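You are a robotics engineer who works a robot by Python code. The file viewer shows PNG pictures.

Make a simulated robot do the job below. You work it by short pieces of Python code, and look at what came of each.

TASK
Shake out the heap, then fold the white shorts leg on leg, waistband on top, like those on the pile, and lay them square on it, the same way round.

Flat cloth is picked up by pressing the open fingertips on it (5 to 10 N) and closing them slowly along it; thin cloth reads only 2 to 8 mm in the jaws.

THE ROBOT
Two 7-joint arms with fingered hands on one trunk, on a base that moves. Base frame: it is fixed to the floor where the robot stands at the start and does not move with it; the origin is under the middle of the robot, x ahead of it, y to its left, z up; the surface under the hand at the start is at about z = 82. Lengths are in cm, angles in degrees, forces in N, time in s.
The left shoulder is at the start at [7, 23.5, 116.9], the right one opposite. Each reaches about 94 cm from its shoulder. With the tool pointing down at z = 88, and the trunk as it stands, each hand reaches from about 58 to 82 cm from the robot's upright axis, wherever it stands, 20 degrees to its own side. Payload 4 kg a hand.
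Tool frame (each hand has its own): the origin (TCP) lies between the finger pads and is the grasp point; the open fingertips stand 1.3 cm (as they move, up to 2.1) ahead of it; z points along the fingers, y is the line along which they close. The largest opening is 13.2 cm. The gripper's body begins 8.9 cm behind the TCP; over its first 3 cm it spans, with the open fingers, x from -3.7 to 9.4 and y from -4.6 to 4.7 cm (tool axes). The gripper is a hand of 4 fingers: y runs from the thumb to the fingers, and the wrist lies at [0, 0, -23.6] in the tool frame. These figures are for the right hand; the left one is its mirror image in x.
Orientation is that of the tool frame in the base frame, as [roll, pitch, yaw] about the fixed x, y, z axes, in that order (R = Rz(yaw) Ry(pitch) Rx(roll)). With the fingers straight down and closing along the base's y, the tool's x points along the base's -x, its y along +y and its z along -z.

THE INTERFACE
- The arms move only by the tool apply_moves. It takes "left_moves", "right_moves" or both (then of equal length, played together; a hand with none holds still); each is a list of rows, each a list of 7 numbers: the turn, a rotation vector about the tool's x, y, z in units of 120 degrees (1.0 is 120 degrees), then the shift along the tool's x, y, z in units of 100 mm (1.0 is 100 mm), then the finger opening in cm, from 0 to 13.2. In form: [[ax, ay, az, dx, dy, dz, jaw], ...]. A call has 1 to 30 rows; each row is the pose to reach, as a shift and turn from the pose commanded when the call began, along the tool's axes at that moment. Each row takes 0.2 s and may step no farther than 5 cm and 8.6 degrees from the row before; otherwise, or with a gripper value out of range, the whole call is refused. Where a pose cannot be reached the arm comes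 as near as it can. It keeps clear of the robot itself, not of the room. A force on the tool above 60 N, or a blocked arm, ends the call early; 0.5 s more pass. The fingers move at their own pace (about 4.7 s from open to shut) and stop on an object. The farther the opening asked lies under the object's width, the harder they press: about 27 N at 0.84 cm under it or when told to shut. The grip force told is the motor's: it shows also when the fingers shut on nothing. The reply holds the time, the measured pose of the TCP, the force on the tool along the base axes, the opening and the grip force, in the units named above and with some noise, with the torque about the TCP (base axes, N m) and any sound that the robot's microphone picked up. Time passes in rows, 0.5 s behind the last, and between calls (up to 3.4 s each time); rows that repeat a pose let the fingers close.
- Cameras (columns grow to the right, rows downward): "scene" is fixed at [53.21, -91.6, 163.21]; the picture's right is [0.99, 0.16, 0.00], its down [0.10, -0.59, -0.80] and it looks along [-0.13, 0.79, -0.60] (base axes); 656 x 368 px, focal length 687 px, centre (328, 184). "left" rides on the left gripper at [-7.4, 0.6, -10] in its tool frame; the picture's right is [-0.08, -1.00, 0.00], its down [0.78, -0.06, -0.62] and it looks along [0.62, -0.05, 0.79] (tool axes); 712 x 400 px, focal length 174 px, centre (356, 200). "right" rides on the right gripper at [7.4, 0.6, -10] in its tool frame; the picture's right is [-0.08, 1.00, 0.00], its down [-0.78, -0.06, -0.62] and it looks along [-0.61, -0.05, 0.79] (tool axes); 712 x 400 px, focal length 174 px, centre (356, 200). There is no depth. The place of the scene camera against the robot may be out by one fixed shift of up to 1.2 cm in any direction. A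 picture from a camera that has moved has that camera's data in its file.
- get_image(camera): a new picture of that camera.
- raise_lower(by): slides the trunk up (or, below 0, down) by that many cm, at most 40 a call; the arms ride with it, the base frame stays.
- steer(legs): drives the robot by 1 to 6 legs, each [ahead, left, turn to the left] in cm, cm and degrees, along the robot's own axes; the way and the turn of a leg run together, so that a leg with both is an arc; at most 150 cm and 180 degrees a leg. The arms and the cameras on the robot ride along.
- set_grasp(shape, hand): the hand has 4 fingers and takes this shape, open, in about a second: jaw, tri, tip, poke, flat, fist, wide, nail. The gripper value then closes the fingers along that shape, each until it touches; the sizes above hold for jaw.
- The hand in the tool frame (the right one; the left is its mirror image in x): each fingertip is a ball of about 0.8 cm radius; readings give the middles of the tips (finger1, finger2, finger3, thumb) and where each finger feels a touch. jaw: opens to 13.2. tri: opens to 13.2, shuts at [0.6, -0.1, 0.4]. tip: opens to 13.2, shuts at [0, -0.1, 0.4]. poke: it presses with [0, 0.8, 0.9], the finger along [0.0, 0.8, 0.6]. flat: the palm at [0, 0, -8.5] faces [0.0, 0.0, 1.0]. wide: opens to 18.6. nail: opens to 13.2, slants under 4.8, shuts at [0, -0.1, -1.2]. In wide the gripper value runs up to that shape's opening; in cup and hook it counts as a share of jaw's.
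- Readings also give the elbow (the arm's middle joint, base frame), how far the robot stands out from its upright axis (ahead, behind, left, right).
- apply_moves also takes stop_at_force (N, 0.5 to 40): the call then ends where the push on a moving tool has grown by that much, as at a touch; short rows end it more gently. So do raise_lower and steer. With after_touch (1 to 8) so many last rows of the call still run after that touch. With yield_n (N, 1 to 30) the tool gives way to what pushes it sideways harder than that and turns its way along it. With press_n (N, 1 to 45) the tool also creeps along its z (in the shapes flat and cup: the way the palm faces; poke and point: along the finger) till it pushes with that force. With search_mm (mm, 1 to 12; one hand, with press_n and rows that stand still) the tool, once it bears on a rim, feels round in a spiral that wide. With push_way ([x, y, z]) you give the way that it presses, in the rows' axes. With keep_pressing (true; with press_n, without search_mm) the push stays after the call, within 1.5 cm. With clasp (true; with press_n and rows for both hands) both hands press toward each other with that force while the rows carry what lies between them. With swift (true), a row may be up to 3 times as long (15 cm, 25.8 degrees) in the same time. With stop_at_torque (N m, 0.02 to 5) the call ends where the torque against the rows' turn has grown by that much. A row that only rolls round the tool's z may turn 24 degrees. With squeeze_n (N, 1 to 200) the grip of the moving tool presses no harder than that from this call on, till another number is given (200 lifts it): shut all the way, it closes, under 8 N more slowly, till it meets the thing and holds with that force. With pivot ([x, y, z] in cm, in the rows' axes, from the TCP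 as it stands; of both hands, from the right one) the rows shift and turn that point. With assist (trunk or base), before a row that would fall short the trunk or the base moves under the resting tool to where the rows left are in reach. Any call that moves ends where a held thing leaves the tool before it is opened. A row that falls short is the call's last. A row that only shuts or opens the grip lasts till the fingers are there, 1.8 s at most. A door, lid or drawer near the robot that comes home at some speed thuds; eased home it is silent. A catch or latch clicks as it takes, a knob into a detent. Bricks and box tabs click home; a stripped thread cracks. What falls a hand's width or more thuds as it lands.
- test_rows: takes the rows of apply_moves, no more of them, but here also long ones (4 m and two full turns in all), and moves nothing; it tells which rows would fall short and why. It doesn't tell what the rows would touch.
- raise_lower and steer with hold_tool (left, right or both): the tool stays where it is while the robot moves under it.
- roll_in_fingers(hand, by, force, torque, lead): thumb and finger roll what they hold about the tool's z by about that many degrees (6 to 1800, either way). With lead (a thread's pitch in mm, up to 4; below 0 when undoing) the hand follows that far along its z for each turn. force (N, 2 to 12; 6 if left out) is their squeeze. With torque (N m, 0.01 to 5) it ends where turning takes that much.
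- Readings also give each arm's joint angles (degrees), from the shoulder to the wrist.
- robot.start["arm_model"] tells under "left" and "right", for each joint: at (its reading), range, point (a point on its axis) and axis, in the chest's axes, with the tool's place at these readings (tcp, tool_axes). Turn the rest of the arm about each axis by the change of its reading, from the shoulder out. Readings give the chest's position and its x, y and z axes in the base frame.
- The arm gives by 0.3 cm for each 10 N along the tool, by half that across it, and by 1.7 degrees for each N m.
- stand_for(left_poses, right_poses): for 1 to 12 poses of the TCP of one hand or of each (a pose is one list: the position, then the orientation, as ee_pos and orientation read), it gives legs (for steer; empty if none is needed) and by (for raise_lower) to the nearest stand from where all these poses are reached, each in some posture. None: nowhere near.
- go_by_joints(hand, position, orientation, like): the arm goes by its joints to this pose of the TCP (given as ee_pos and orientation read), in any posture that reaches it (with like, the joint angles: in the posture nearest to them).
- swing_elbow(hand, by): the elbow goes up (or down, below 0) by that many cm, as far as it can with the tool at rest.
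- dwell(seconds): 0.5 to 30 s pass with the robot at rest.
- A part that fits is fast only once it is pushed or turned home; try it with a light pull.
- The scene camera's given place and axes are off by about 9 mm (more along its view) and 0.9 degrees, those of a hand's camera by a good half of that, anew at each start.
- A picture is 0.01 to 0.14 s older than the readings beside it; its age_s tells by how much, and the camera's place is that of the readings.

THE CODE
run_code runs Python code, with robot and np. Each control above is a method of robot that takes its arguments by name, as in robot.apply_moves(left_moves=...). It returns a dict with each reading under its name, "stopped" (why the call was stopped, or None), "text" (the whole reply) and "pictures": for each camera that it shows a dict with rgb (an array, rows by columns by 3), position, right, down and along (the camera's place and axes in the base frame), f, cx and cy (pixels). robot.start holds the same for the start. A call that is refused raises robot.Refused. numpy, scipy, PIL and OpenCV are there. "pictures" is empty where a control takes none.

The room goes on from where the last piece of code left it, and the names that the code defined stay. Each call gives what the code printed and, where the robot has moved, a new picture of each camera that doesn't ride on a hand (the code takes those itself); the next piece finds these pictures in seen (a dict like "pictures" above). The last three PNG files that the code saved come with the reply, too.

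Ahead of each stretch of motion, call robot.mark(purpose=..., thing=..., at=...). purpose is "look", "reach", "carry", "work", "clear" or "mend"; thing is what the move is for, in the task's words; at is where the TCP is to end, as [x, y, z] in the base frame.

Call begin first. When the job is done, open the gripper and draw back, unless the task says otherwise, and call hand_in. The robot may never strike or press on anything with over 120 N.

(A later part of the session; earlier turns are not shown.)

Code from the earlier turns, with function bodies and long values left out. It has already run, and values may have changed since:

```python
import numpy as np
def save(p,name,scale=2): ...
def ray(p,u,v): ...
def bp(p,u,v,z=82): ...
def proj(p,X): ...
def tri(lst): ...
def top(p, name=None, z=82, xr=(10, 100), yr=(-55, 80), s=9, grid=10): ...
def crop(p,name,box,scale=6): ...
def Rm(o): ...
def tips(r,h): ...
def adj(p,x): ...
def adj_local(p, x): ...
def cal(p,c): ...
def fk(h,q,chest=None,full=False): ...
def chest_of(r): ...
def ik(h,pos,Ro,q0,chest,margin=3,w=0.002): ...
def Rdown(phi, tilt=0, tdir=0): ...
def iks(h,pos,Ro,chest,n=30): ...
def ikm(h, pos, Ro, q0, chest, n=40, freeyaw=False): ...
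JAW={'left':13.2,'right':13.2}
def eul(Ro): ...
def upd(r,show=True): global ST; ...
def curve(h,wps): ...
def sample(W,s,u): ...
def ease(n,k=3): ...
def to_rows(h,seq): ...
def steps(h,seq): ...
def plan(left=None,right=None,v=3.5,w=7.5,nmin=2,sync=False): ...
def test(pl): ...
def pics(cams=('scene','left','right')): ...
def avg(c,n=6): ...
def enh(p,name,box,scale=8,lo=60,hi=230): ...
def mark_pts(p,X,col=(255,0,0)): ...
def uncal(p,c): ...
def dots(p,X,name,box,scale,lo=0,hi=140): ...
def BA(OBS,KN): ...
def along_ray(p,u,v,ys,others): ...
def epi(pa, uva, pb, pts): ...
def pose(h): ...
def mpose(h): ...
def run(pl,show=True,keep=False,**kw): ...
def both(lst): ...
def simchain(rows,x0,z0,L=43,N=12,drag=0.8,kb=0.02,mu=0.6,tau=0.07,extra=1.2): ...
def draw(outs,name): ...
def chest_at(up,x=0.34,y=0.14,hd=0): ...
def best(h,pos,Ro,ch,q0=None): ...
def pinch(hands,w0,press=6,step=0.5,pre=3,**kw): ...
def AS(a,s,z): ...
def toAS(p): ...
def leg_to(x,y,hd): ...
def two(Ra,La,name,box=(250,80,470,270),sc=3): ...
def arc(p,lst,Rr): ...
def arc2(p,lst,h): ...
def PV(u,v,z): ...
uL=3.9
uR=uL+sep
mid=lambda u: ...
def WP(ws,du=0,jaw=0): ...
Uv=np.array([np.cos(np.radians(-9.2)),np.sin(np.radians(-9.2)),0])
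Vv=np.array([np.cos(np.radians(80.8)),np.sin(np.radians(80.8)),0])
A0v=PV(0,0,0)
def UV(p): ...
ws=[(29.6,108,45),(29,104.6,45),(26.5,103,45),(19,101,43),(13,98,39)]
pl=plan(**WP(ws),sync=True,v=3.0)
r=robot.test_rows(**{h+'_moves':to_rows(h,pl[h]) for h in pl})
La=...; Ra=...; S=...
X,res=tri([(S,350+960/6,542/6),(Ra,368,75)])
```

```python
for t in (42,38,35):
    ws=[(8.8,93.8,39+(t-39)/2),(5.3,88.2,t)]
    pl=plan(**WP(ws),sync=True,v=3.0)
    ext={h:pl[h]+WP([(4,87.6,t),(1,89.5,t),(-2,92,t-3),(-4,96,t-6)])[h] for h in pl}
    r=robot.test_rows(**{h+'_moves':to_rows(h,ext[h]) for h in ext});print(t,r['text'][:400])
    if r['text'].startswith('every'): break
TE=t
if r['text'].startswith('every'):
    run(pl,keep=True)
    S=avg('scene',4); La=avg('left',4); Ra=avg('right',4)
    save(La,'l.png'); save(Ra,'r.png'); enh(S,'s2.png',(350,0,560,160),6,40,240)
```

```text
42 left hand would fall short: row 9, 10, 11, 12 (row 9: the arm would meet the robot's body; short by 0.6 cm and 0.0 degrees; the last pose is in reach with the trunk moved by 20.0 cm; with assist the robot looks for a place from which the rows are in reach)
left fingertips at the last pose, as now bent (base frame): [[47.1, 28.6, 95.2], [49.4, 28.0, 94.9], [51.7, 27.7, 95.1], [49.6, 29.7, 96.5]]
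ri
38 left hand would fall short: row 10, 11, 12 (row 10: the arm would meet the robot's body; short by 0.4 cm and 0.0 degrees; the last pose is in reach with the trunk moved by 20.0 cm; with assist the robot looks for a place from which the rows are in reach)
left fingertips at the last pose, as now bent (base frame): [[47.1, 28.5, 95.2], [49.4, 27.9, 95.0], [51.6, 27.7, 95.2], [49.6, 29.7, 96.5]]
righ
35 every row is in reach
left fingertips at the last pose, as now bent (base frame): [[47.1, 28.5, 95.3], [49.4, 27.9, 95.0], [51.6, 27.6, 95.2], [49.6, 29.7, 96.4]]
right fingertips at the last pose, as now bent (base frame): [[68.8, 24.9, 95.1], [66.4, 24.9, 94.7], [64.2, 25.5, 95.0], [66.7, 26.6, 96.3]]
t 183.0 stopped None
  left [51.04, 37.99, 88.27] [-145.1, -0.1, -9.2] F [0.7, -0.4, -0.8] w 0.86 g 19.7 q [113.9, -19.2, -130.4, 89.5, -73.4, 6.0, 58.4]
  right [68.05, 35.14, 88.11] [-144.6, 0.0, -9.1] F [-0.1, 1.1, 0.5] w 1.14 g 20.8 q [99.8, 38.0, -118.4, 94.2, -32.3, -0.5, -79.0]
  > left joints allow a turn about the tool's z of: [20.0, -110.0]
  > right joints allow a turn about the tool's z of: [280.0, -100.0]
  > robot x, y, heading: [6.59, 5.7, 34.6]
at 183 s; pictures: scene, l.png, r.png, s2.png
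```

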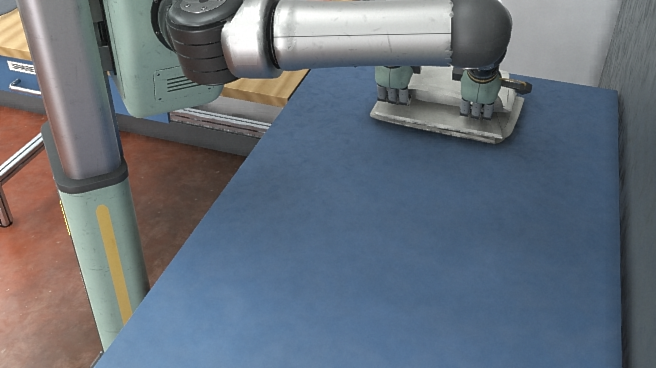

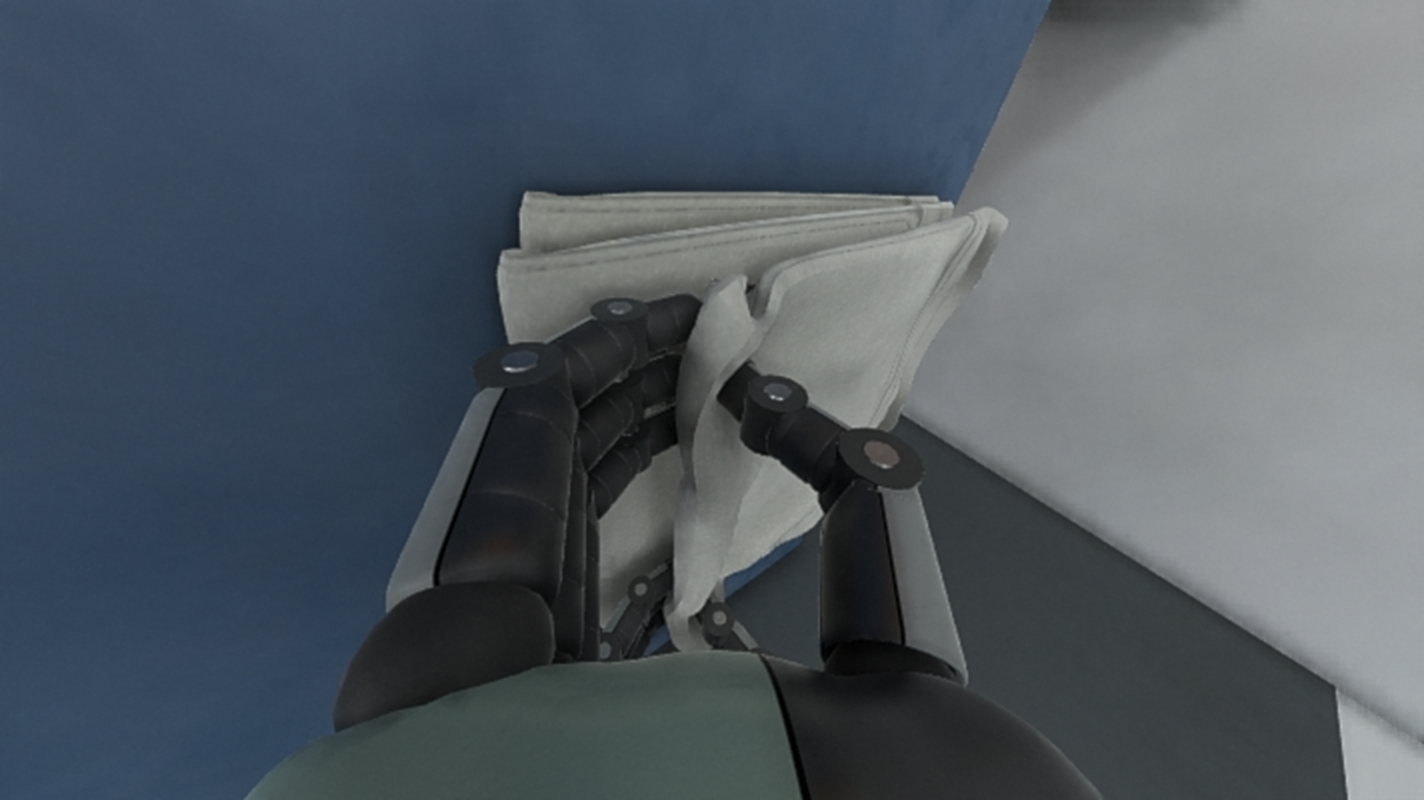

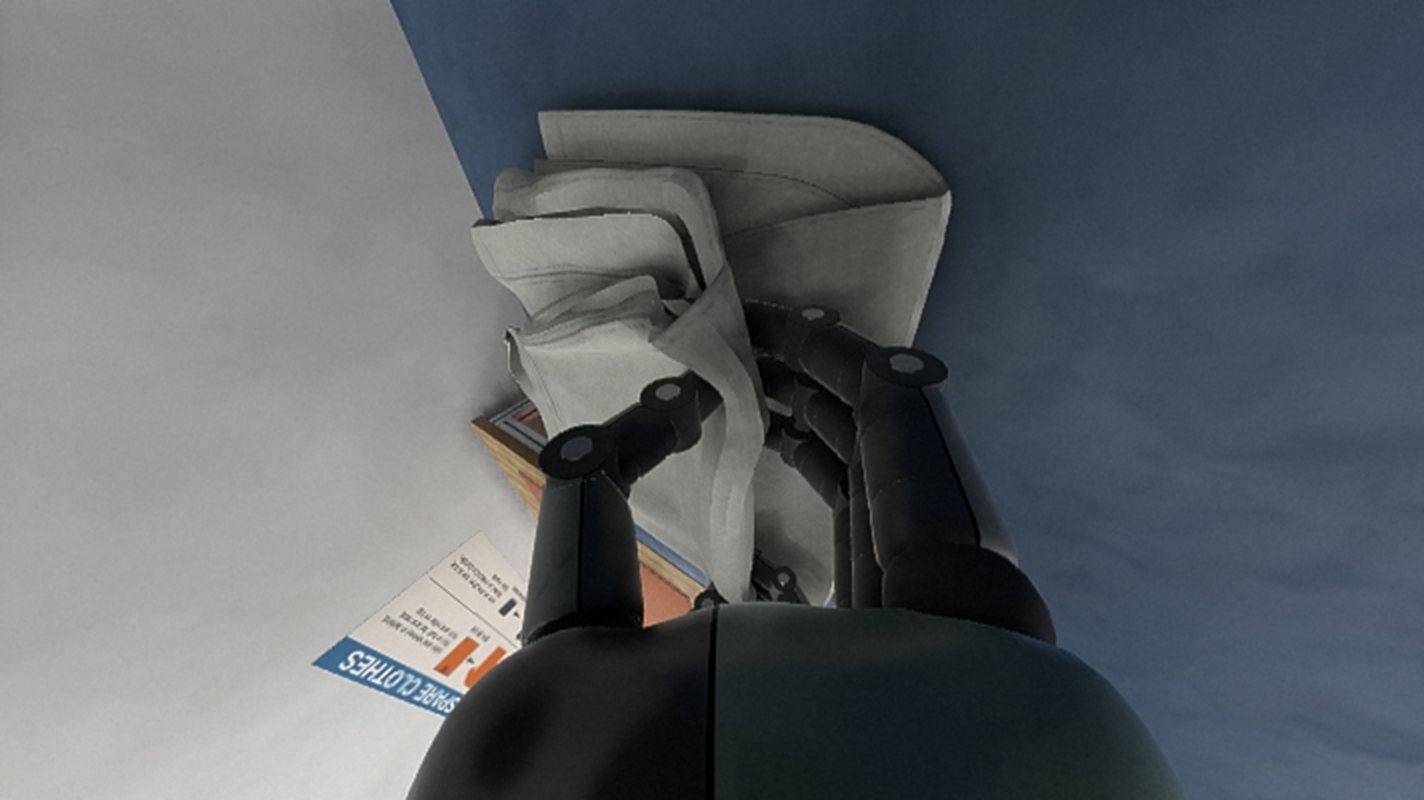

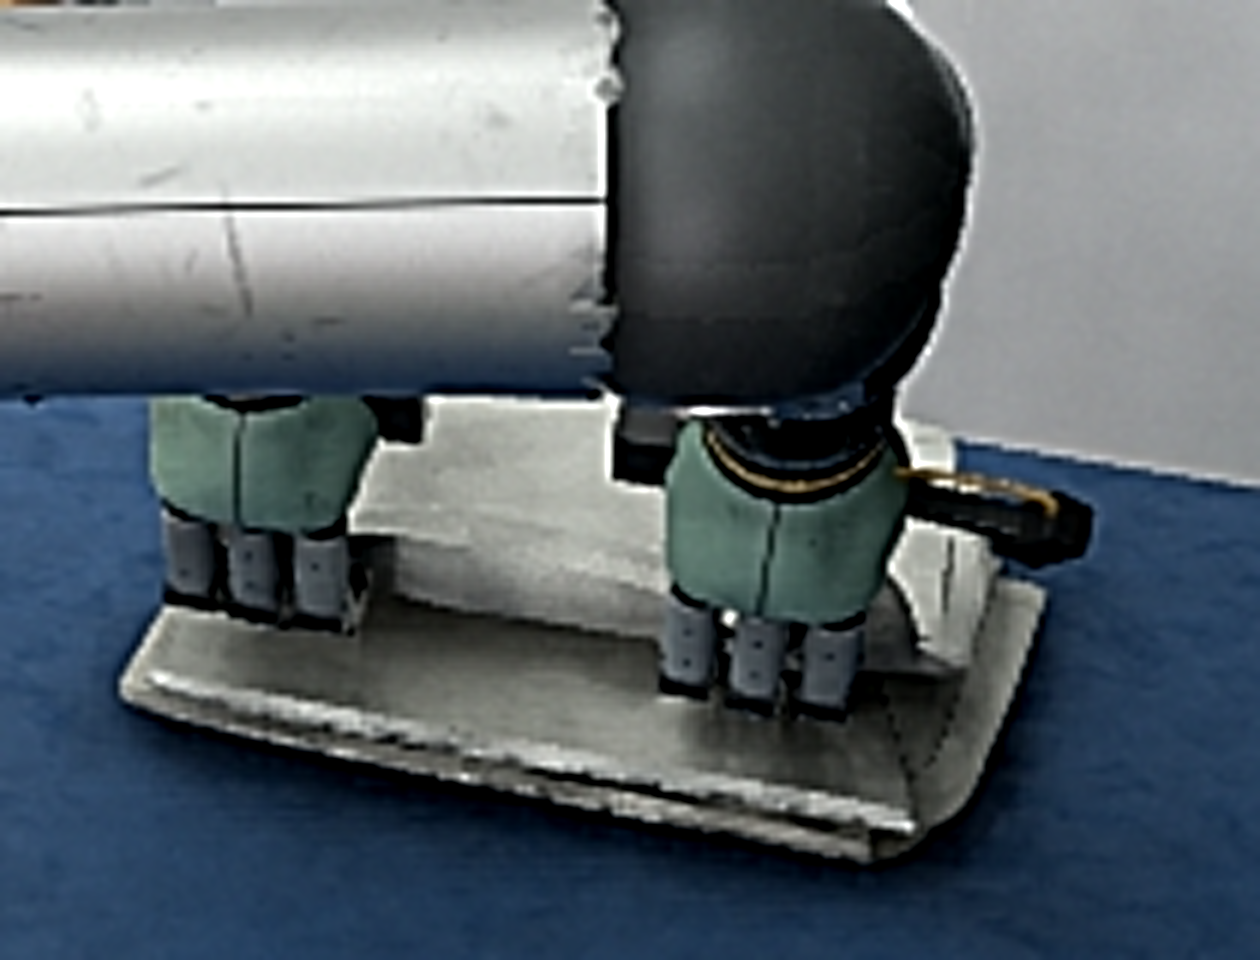

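```python
import cv2
from PIL import Image, ImageDraw
def topuv(p,z,ur=(-6,36),vr=(-6,36),s=22,lo=20,hi=220):
    u=np.arange(ur[0],ur[1],1/s);v=np.arange(vr[1],vr[0],-1/s)
    UU,VV=np.meshgrid(u,v);X=A0v+UU[...,None]*Uv+VV[...,None]*Vv;X[...,2]=z
    px,a=proj(p,X);px[a<=0]=-10
    im=cv2.remap(np.asarray(p['rgb'],np.float32),px[...,0].astype(np.float32),px[...,1].astype(np.float32),cv2.INTER_CUBIC)
    im=Image.fromarray(np.clip((im-lo)*255/(hi-lo),0,255).astype(np.uint8));d=ImageDraw.Draw(im)
    for a_ in range(-5,36,5):
        x=(a_-ur[0])*s;y=(vr[1]-a_)*s
        d.line([(x,0),(x,im.size[1])],fill=(255,0,0) if a_==0 else (255,200,0),width=1);d.text((x+2,2),str(a_),fill=(255,0,0))
        d.line([(0,y),(im.size[0],y)],fill=(255,0,0) if a_==0 else (255,200,0),width=1);d.text((2,y+2),str(a_),fill=(255,0,0))
    return im
topuv(La,85.3).save('l.png'); topuv(Ra,85.3,hi=170).save('r.png')
```

```text
at 183 s; pictures: l.png, r.png
```

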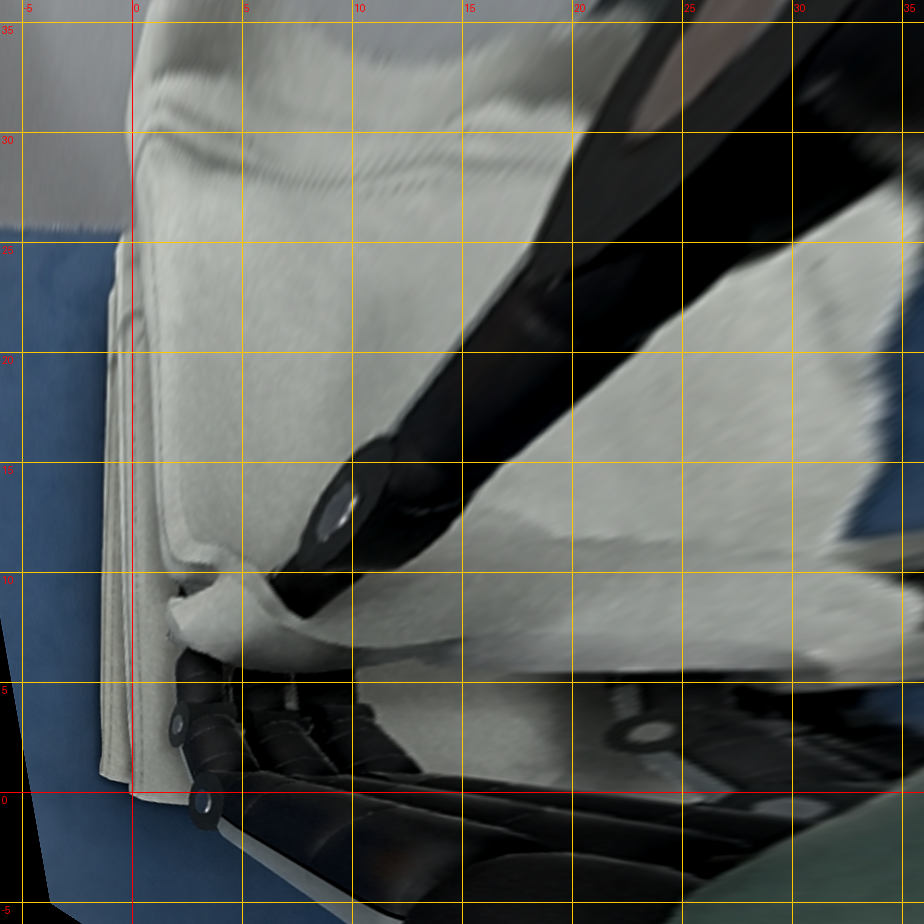

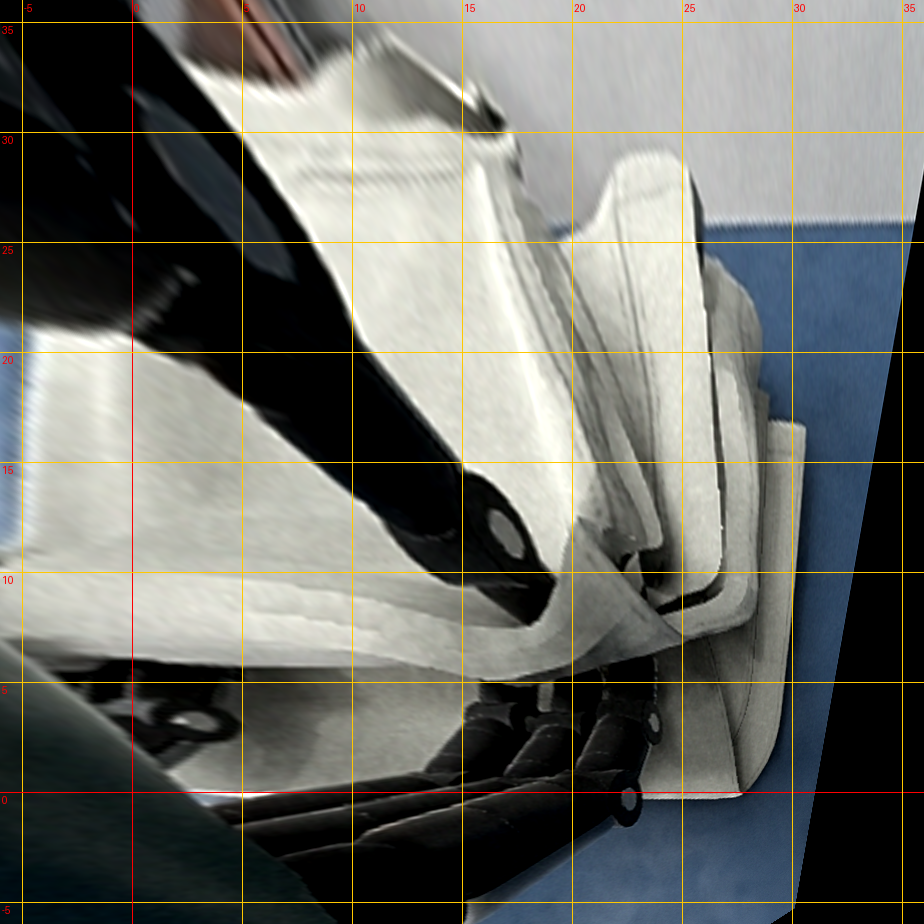

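```python
pl=plan(**WP([(3.1,87.6,35)],du=-0.3),sync=True,v=1.2)
rel=[(3.1,87.8,35,3.2),(1.2,88.2,34,4),(-2.2,89.3,31,4.5),(-4.5,92.5,27,5),(-5,99,20,5)]
def WPj(ws,du=0): return {h:[(PV(u+du,v,z),Rdown(260.8,t,80.8),j) for v,z,t,j in ws] for h,u in (('left',uL),('right',uR))}
ext={h:pl[h]+WPj(rel,-0.3)[h] for h in pl}
r=robot.test_rows(**{h+'_moves':to_rows(h,ext[h]) for h in ext});print(r['text'][:400])
if r['text'].startswith('every'):
    run(pl,keep=True)
    S=avg('scene',4); La=avg('left',4); Ra=avg('right',4)
    topuv(La,85.3).save('l.png'); topuv(Ra,85.3,hi=170).save('r.png'); two(Ra,La,'hands.png',box=(220,40,520,300),sc=2)
```

```text
every row is in reach
left fingertips at the last pose, as now bent (base frame): [[46.6, 27.4, 98.4], [48.9, 26.7, 98.1], [51.2, 26.6, 98.3], [49.2, 28.8, 99.2]]
right fingertips at the last pose, as now bent (base frame): [[68.3, 23.8, 98.2], [65.9, 23.8, 97.9], [63.7, 24.5, 98.1], [66.3, 25.7, 99.2]]
t 183.9 stopped None
  left [50.33, 35.82, 87.72] [-145.0, -0.1, -9.3] F [1.2, -0.1, -0.5] w 0.86 g 20.1 q [113.2, -21.2, -129.1, 89.9, -74.6, 6.0, 61.0]
  right [67.42, 33.05, 87.56] [-144.6, 0.0, -9.1] F [-0.3, 1.0, 0.4] w 1.14 g 20.1 q [100.7, 40.9, -120.4, 98.0, -30.9, -1.9, -79.4]
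  > left joints allow a turn about the tool's z of: [0.0, -110.0]
  > right joints allow a turn about the tool's z of: [270.0, -100.0]
  > robot x, y, heading: [6.59, 5.69, 34.6]
at 184 s; pictures: scene, l.png, r.png, hands.png
```

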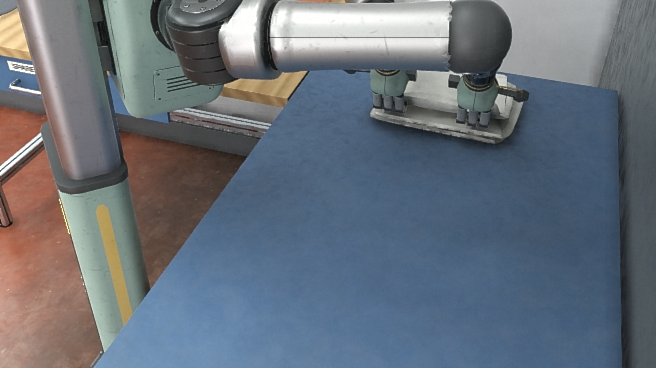

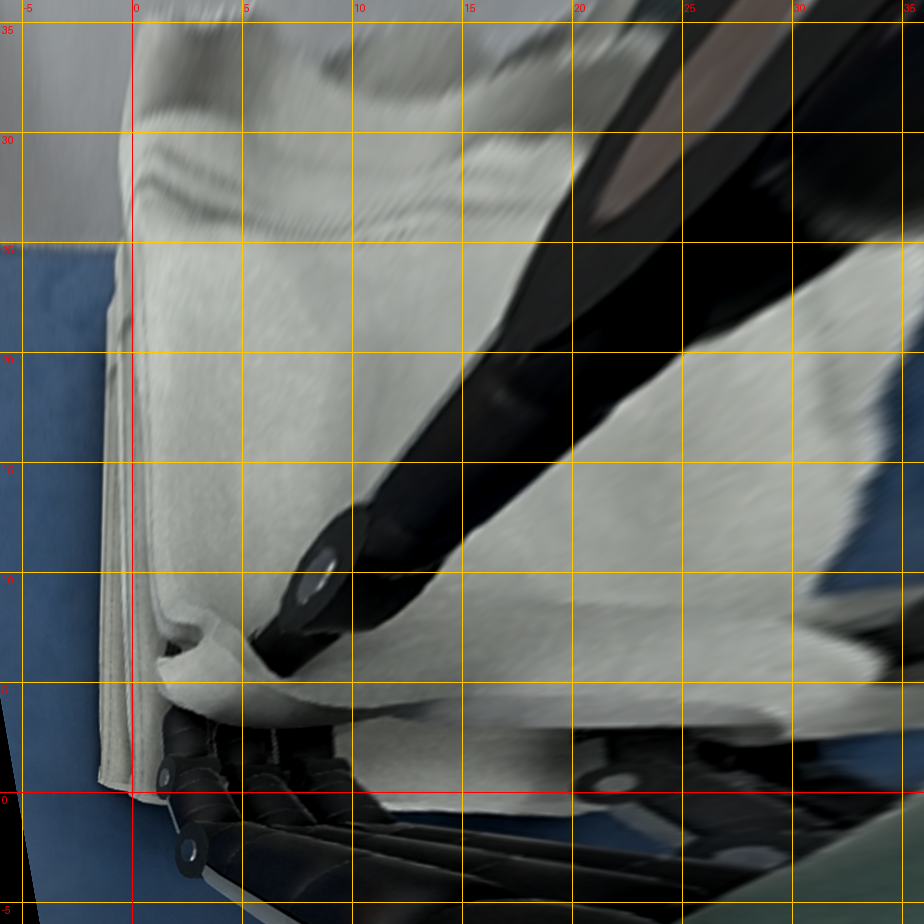

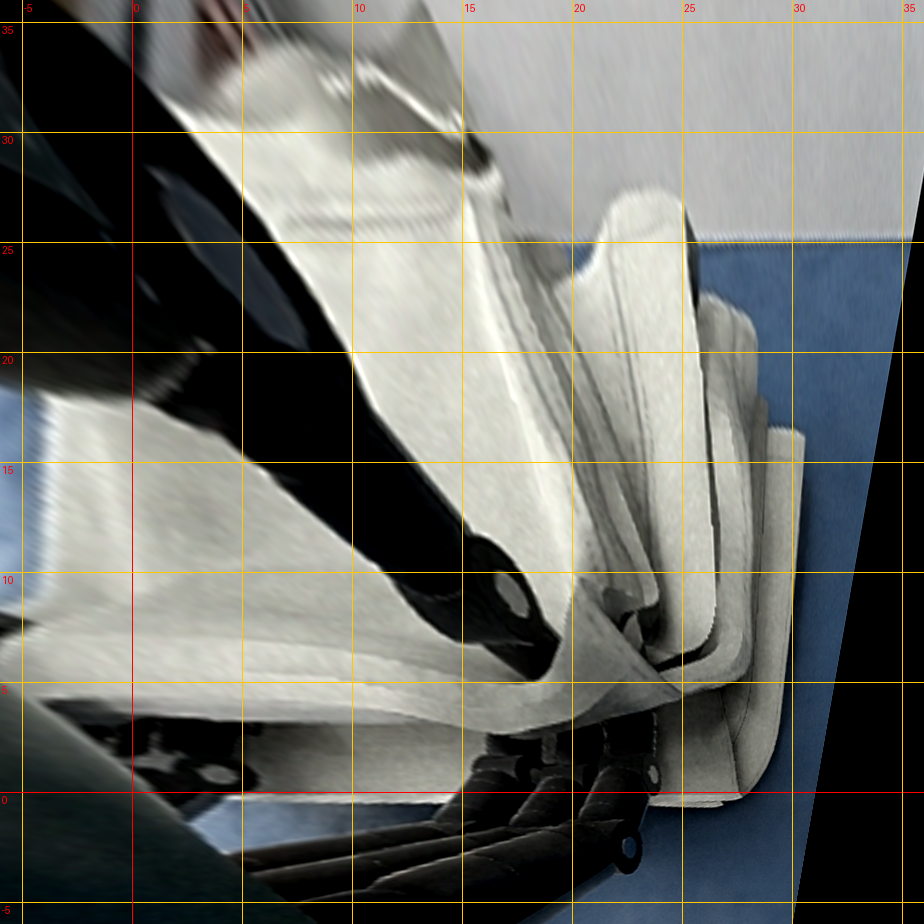

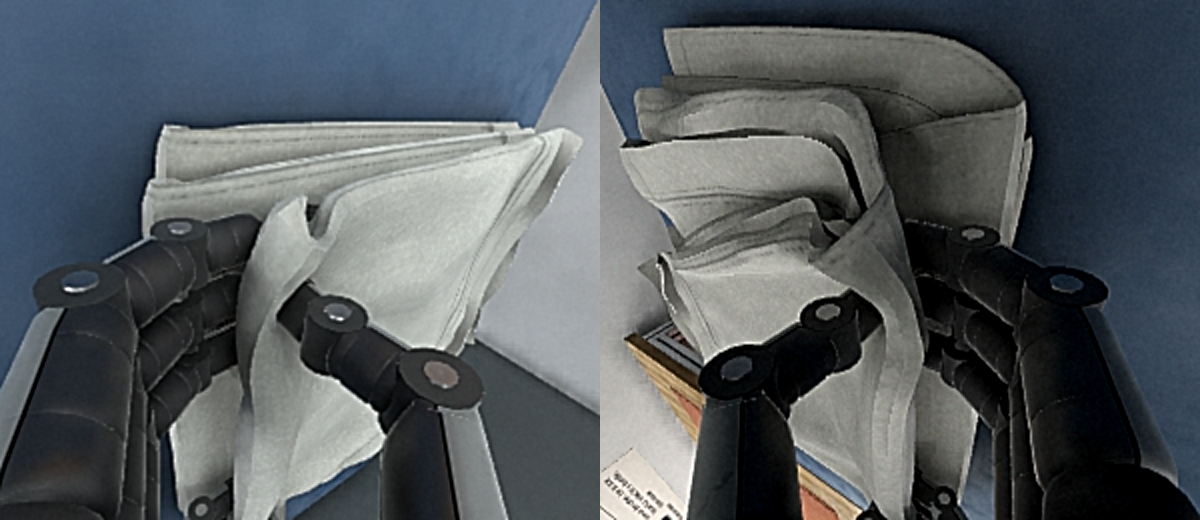

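```python
robot.mark(purpose='clear',thing='folded white shorts on the pile',at=[float(a) for a in PV(uL,-5,99)])
op=WPj([(3.1,87.7,35,1.8),(3.05,87.75,35,2.4),(2.9,87.8,35,3.0)],-0.3)
for h in op: JAW[h]=3.0
pl=plan(**WPj([(1.2,88.2,34,3.8),(-2.2,89.3,31,4.5),(-4.5,92.5,27,5),(-5,99,20,5)],-0.3),sync=True,v=2.0)
full={h:op[h]+pl[h] for h in pl}
r=robot.test_rows(**{h+'_moves':to_rows(h,full[h]) for h in full});print(r['text'][:100],len(full['left']))
if r['text'].startswith('every'):
    run(full)
    S=avg('scene',4); La=avg('left',4); Ra=avg('right',4)
    save(La,'l.png'); save(Ra,'r.png'); enh(S,'s2.png',(350,0,560,160),6,40,240)
```

```text
every row is in reach
left fingertips at the last pose, as now bent (base frame): [[46.6, 27.4, 98.4 15
t 187.6 stopped None
  left [49.0, 27.79, 99.1] [-159.8, -0.2, -9.4] F [0.1, -0.9, -0.7] w 4.93 g 0.1 q [128.2, -14.1, -114.5, 95.8, -72.0, 24.1, 59.4]
  right [66.11, 25.0, 98.85] [-159.7, 0.3, -9.3] F [0.1, 0.3, 0.2] w 4.9 g 0.0 q [119.1, 43.5, -118.4, 104.1, -57.1, 13.2, -73.0]
  > left joints allow a turn about the tool's z of: [50.0, -110.0]
  > right joints allow a turn about the tool's z of: [250.0, -110.0]
  > robot x, y, heading: [6.58, 5.69, 34.6]
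at 188 s; pictures: scene, l.png, r.png, s2.png
```

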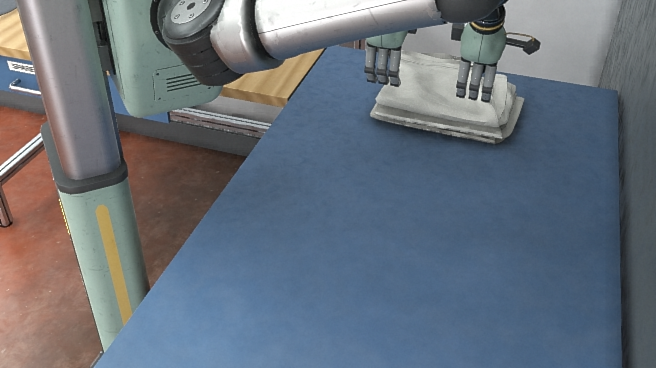

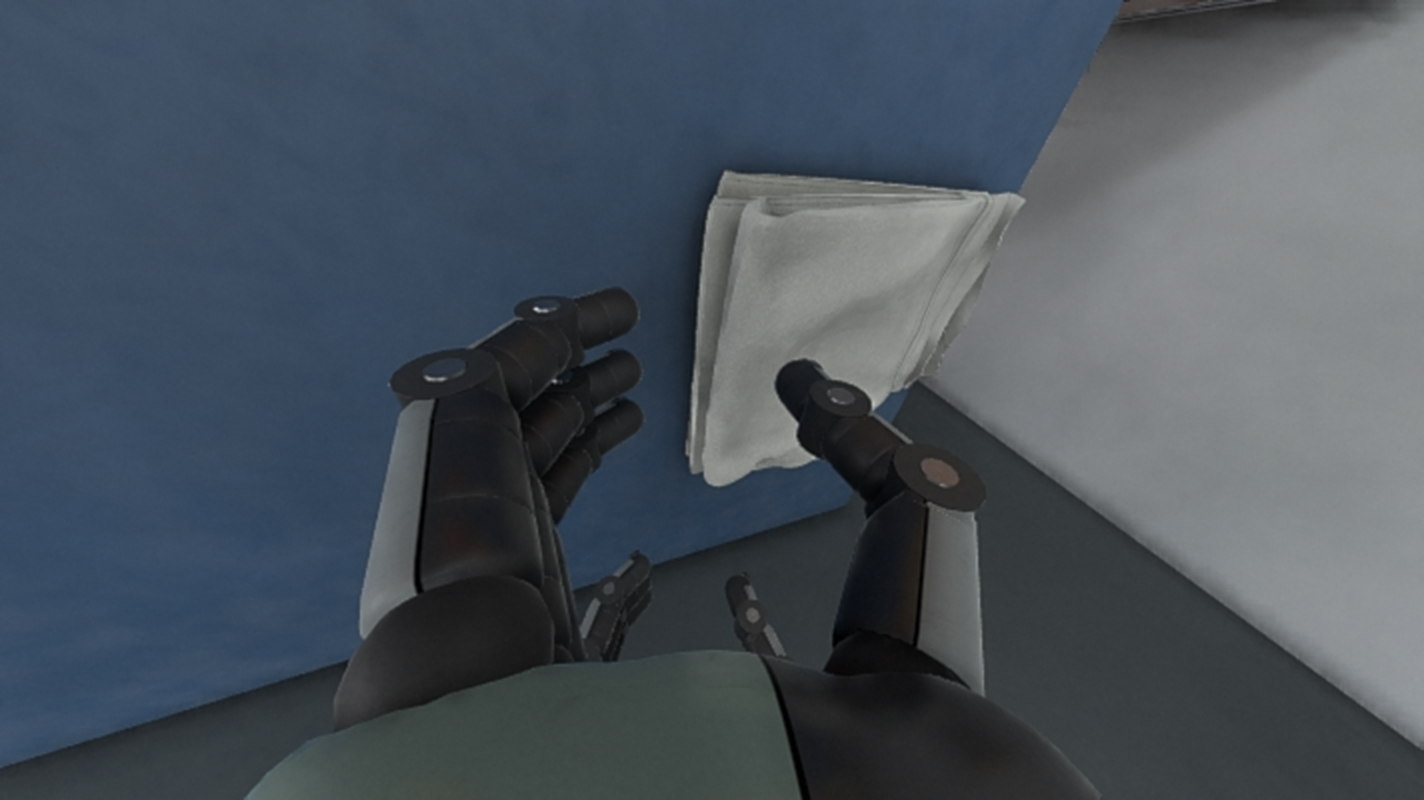

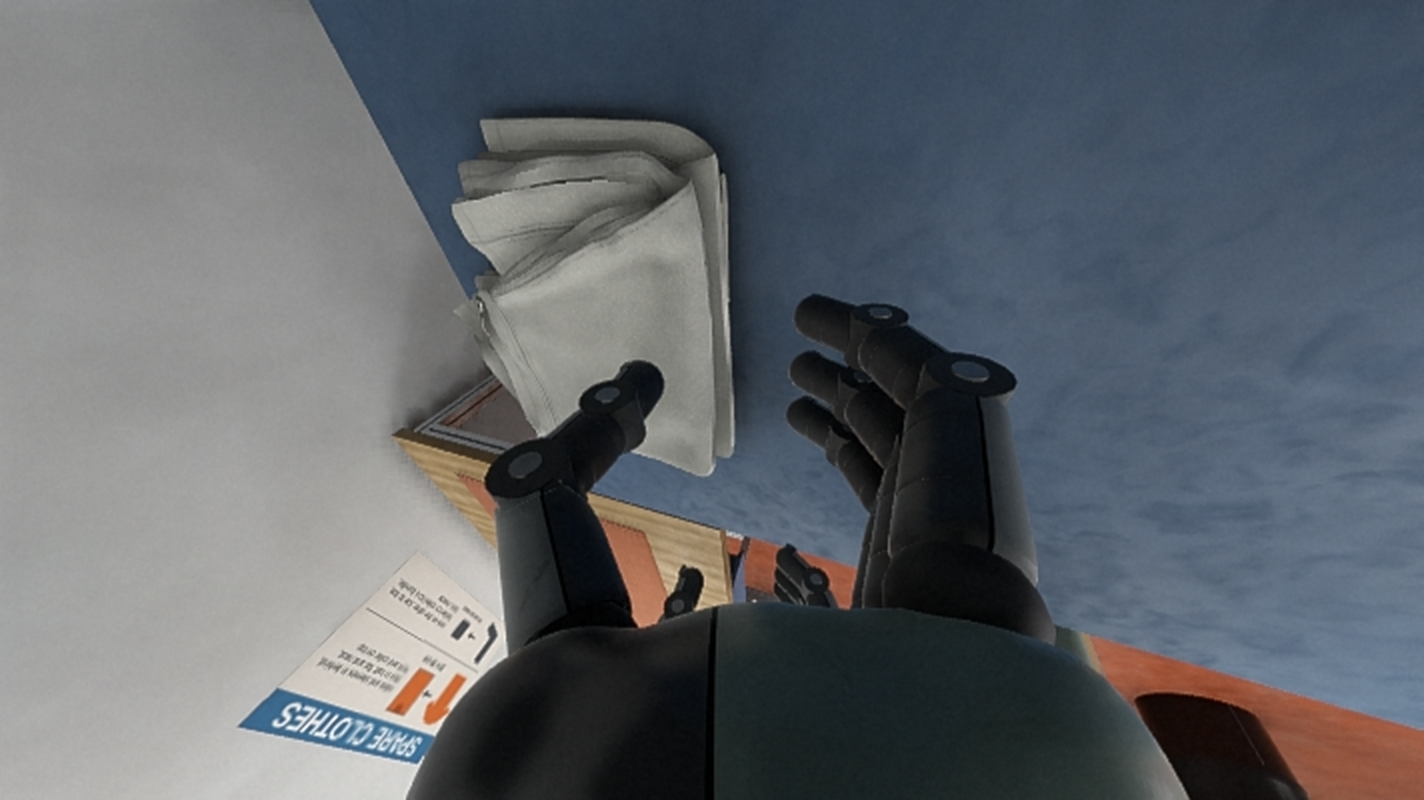

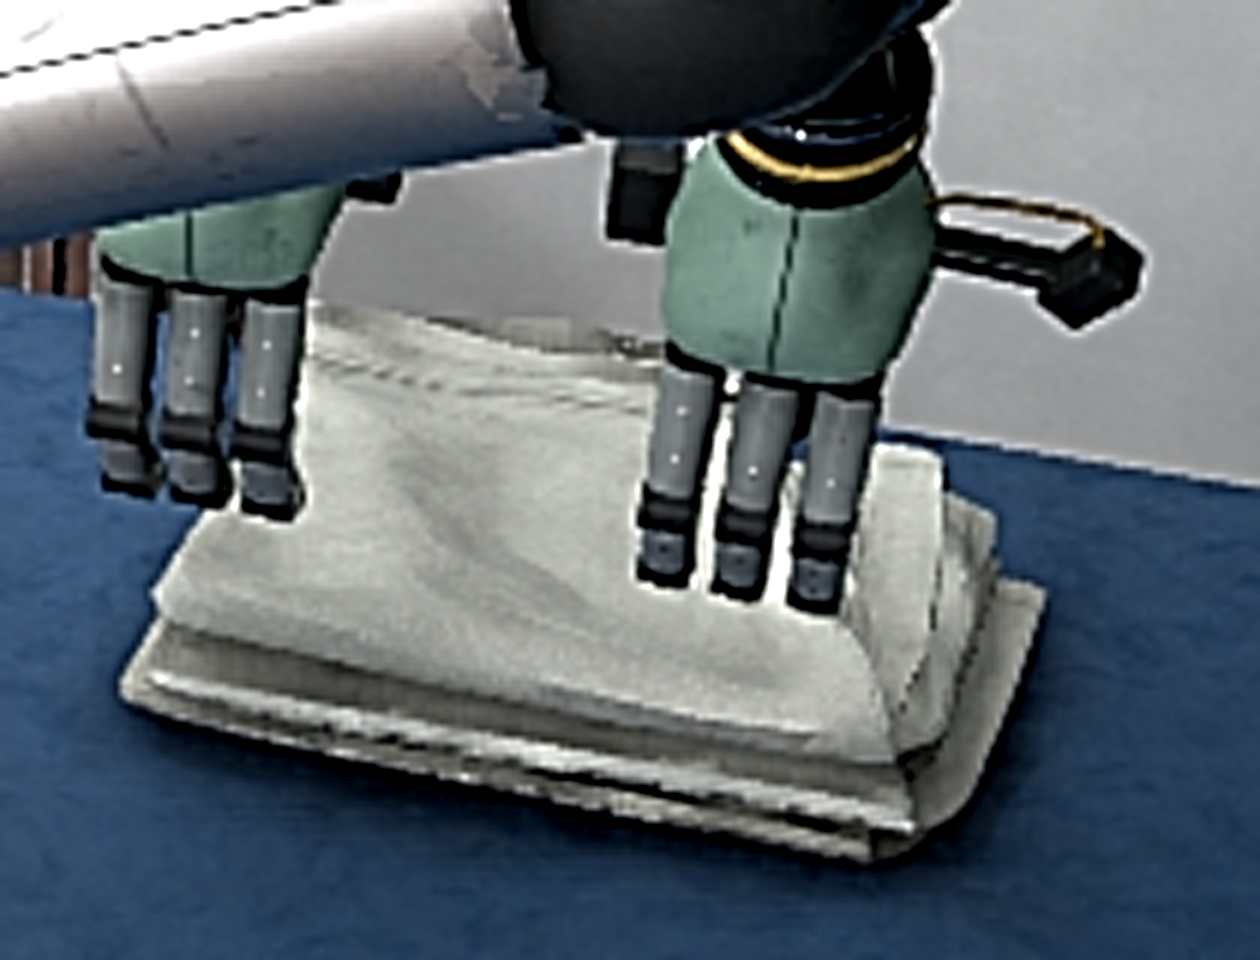

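```python
def sp(x,y): return (S,350+x/6,y/6)
def lp(x,y): return (La,x/2,y/2)
def rp(x,y): return (Ra,x/2,y/2)
for nm,l in [('my fold near',[sp(155,597),lp(748,203),rp(712,473)]),('my fold far',[sp(893,760),lp(715,485),rp(692,178)]),
             ('pile fold near',[sp(150,678),lp(714,198),rp(732,457)]),('pile fold far',[sp(912,825),lp(700,473),rp(716,155)]),
             ('my hem upper',[sp(940,455),rp(453,207)]),('my hem lower',[sp(993,512),rp(460,166)]),('my wb far',[lp(935,372),rp(460,312)])]:
    X,res=tri(l);print(nm,UV(X),res)
topuv(La,86.3).save('l.png'); topuv(Ra,86.3,hi=170).save('r.png')
a=Image.open('l.png');b=Image.open('r.png');c=Image.new('RGB',(a.size[0]*2,a.size[1]));c.paste(a,(0,0));c.paste(b,(a.size[0],0));c.save('both.png')
enh(La,'l.png',(330,70,530,260),6,30,220); enh(Ra,'r.png',(210,45,390,250),5,10,190)
```

```text
my fold near [-0.1  1.6 86.9] [0.2 0.1 0.1]
my fold far [26.6  1.  86.7] [0.8 0.9 0.4]
pile fold near [ 0.2  0.2 84.4] [0.2 0.1 0.2]
pile fold far [27.6  0.4 84.3] [0.5 0.6 0.4]
my hem upper [25.5 21.9 86.8] [0.3 0.3]
my hem lower [28.  20.6 85.5] [0.4 0.4]
my wb far [16.5 27.4 87.2] [0.1 0.1]
at 188 s; pictures: both.png, l.png, r.png
```

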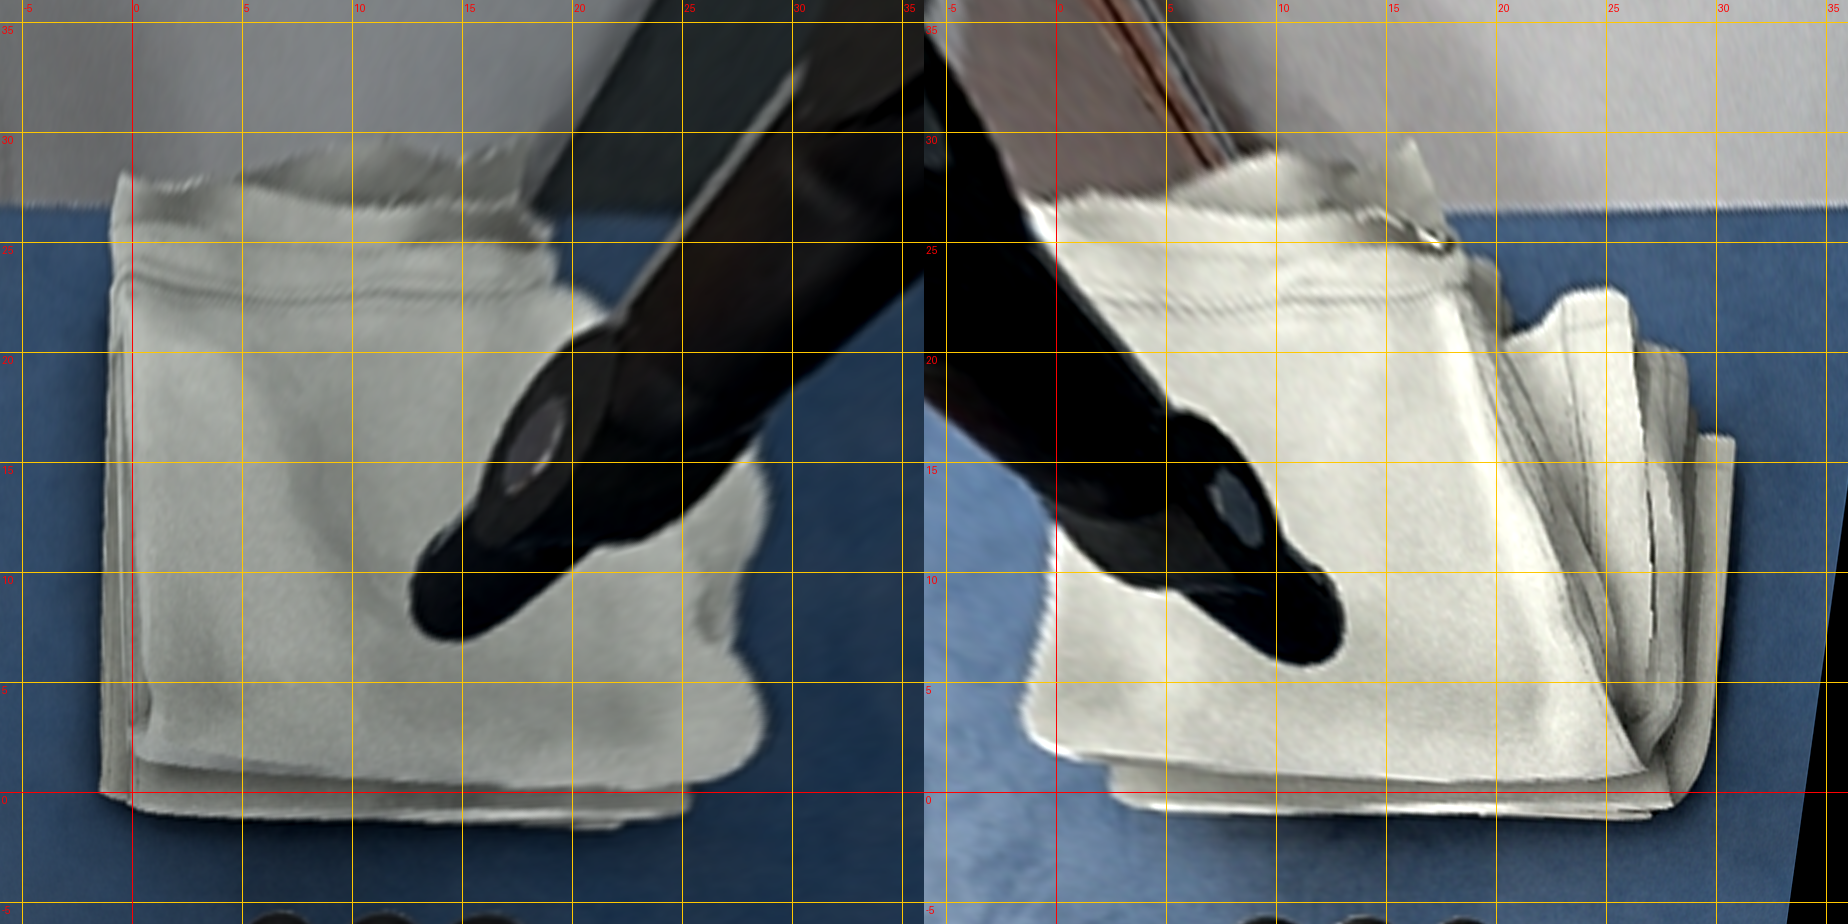

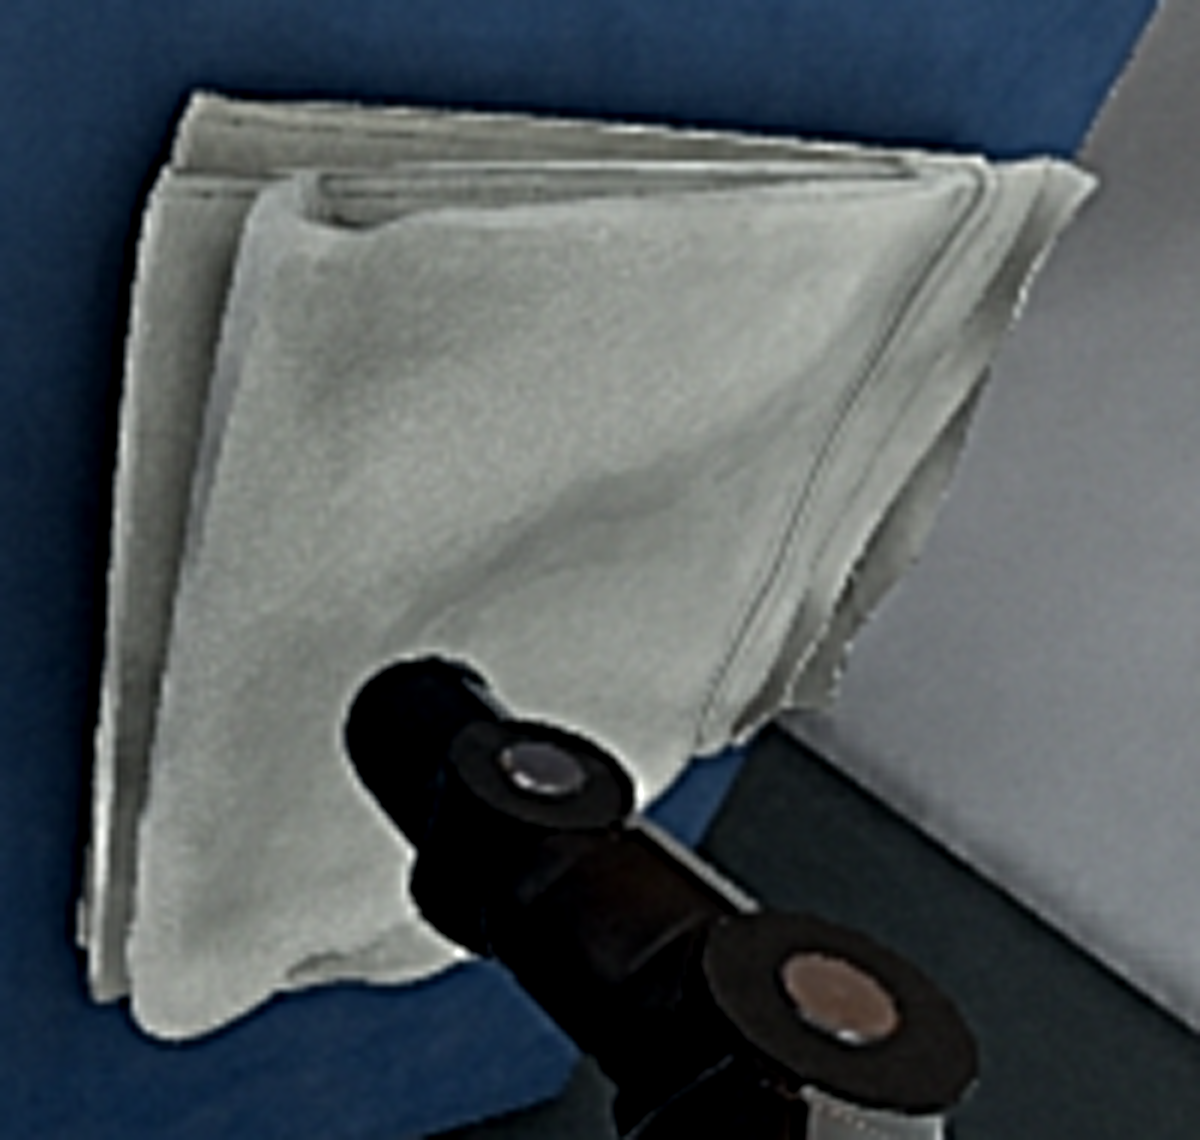

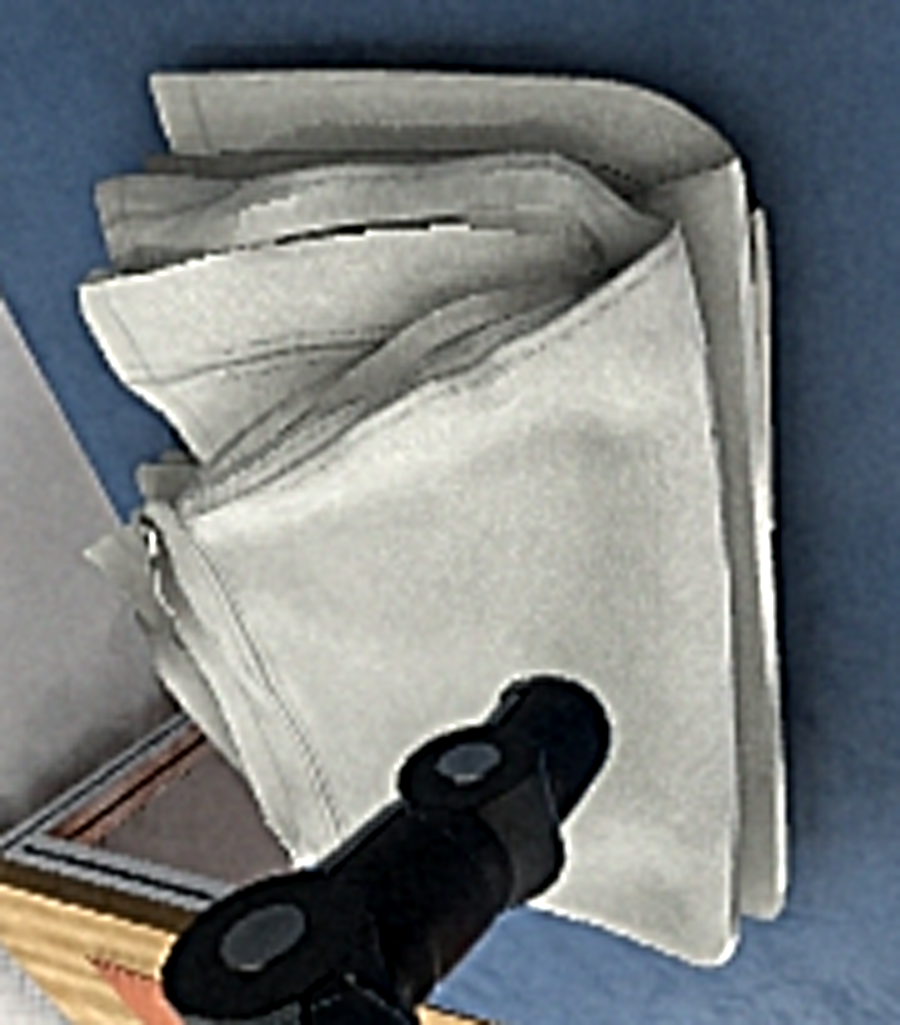

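```python
cands=[((-2,2,13),(-4,-8,14)),((0,2,13),(-2,-6,14)),((0,0,13),(0,-3,14))]
for dl,dr in cands:
    tl=pose('left')[0]+np.array(dl);tr=pose('right')[0]+np.array(dr)
    pl=plan(left=[(tl,Rdown(260.8,15,80.8),9)],right=[(tr,Rdown(260.8,15,80.8),9)],sync=True,v=3.0)
    r=robot.test_rows(**{h+'_moves':to_rows(h,pl[h]) for h in pl});print(r['text'][:200])
    if r['text'].startswith('every'): break
if r['text'].startswith('every'):
    robot.mark(purpose='clear',thing='folded white shorts on the pile',at=[float(a) for a in tl])
    run(pl)
    S=avg('scene',6); La=avg('left',4); Ra=avg('right',4)
    enh(S,'s2.png',(350,20,560,160),6,40,240)
    a=topuv(La,86.3);b=topuv(Ra,86.3,hi=190);c=Image.new('RGB',(a.size[0]*2,a.size[1]));c.paste(a,(0,0));c.paste(b,(a.size[0],0));c.save('both.png')
```

```text
every row is in reach
left fingertips at the last pose, as now bent (base frame): [[44.3, 27.3, 110.8], [46.6, 27.0, 110.8], [48.8, 26.5, 110.8], [47.6, 33.2, 112.6]]
right fingertips at the last pose
t 189.9 stopped None
  left [47.13, 29.88, 112.08] [-165.3, 0.4, -9.3] F [0.2, -0.5, 0.2] w 8.43 g 0.0 q [144.0, -5.2, -113.6, 95.8, -71.1, 42.2, 49.5]
  right [62.12, 17.05, 112.91] [-165.0, 0.1, -9.2] F [0.3, 0.3, 0.4] w 8.45 g 0.1 q [142.1, 47.3, -119.5, 110.7, -72.5, 31.3, -72.2]
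  > left joints allow a turn about the tool's z of: [200.0, -120.0]
  > right joints allow a turn about the tool's z of: [240.0, -100.0]
  > robot x, y, heading: [6.58, 5.7, 34.6]
at 190 s; pictures: scene, s2.png, both.png
```

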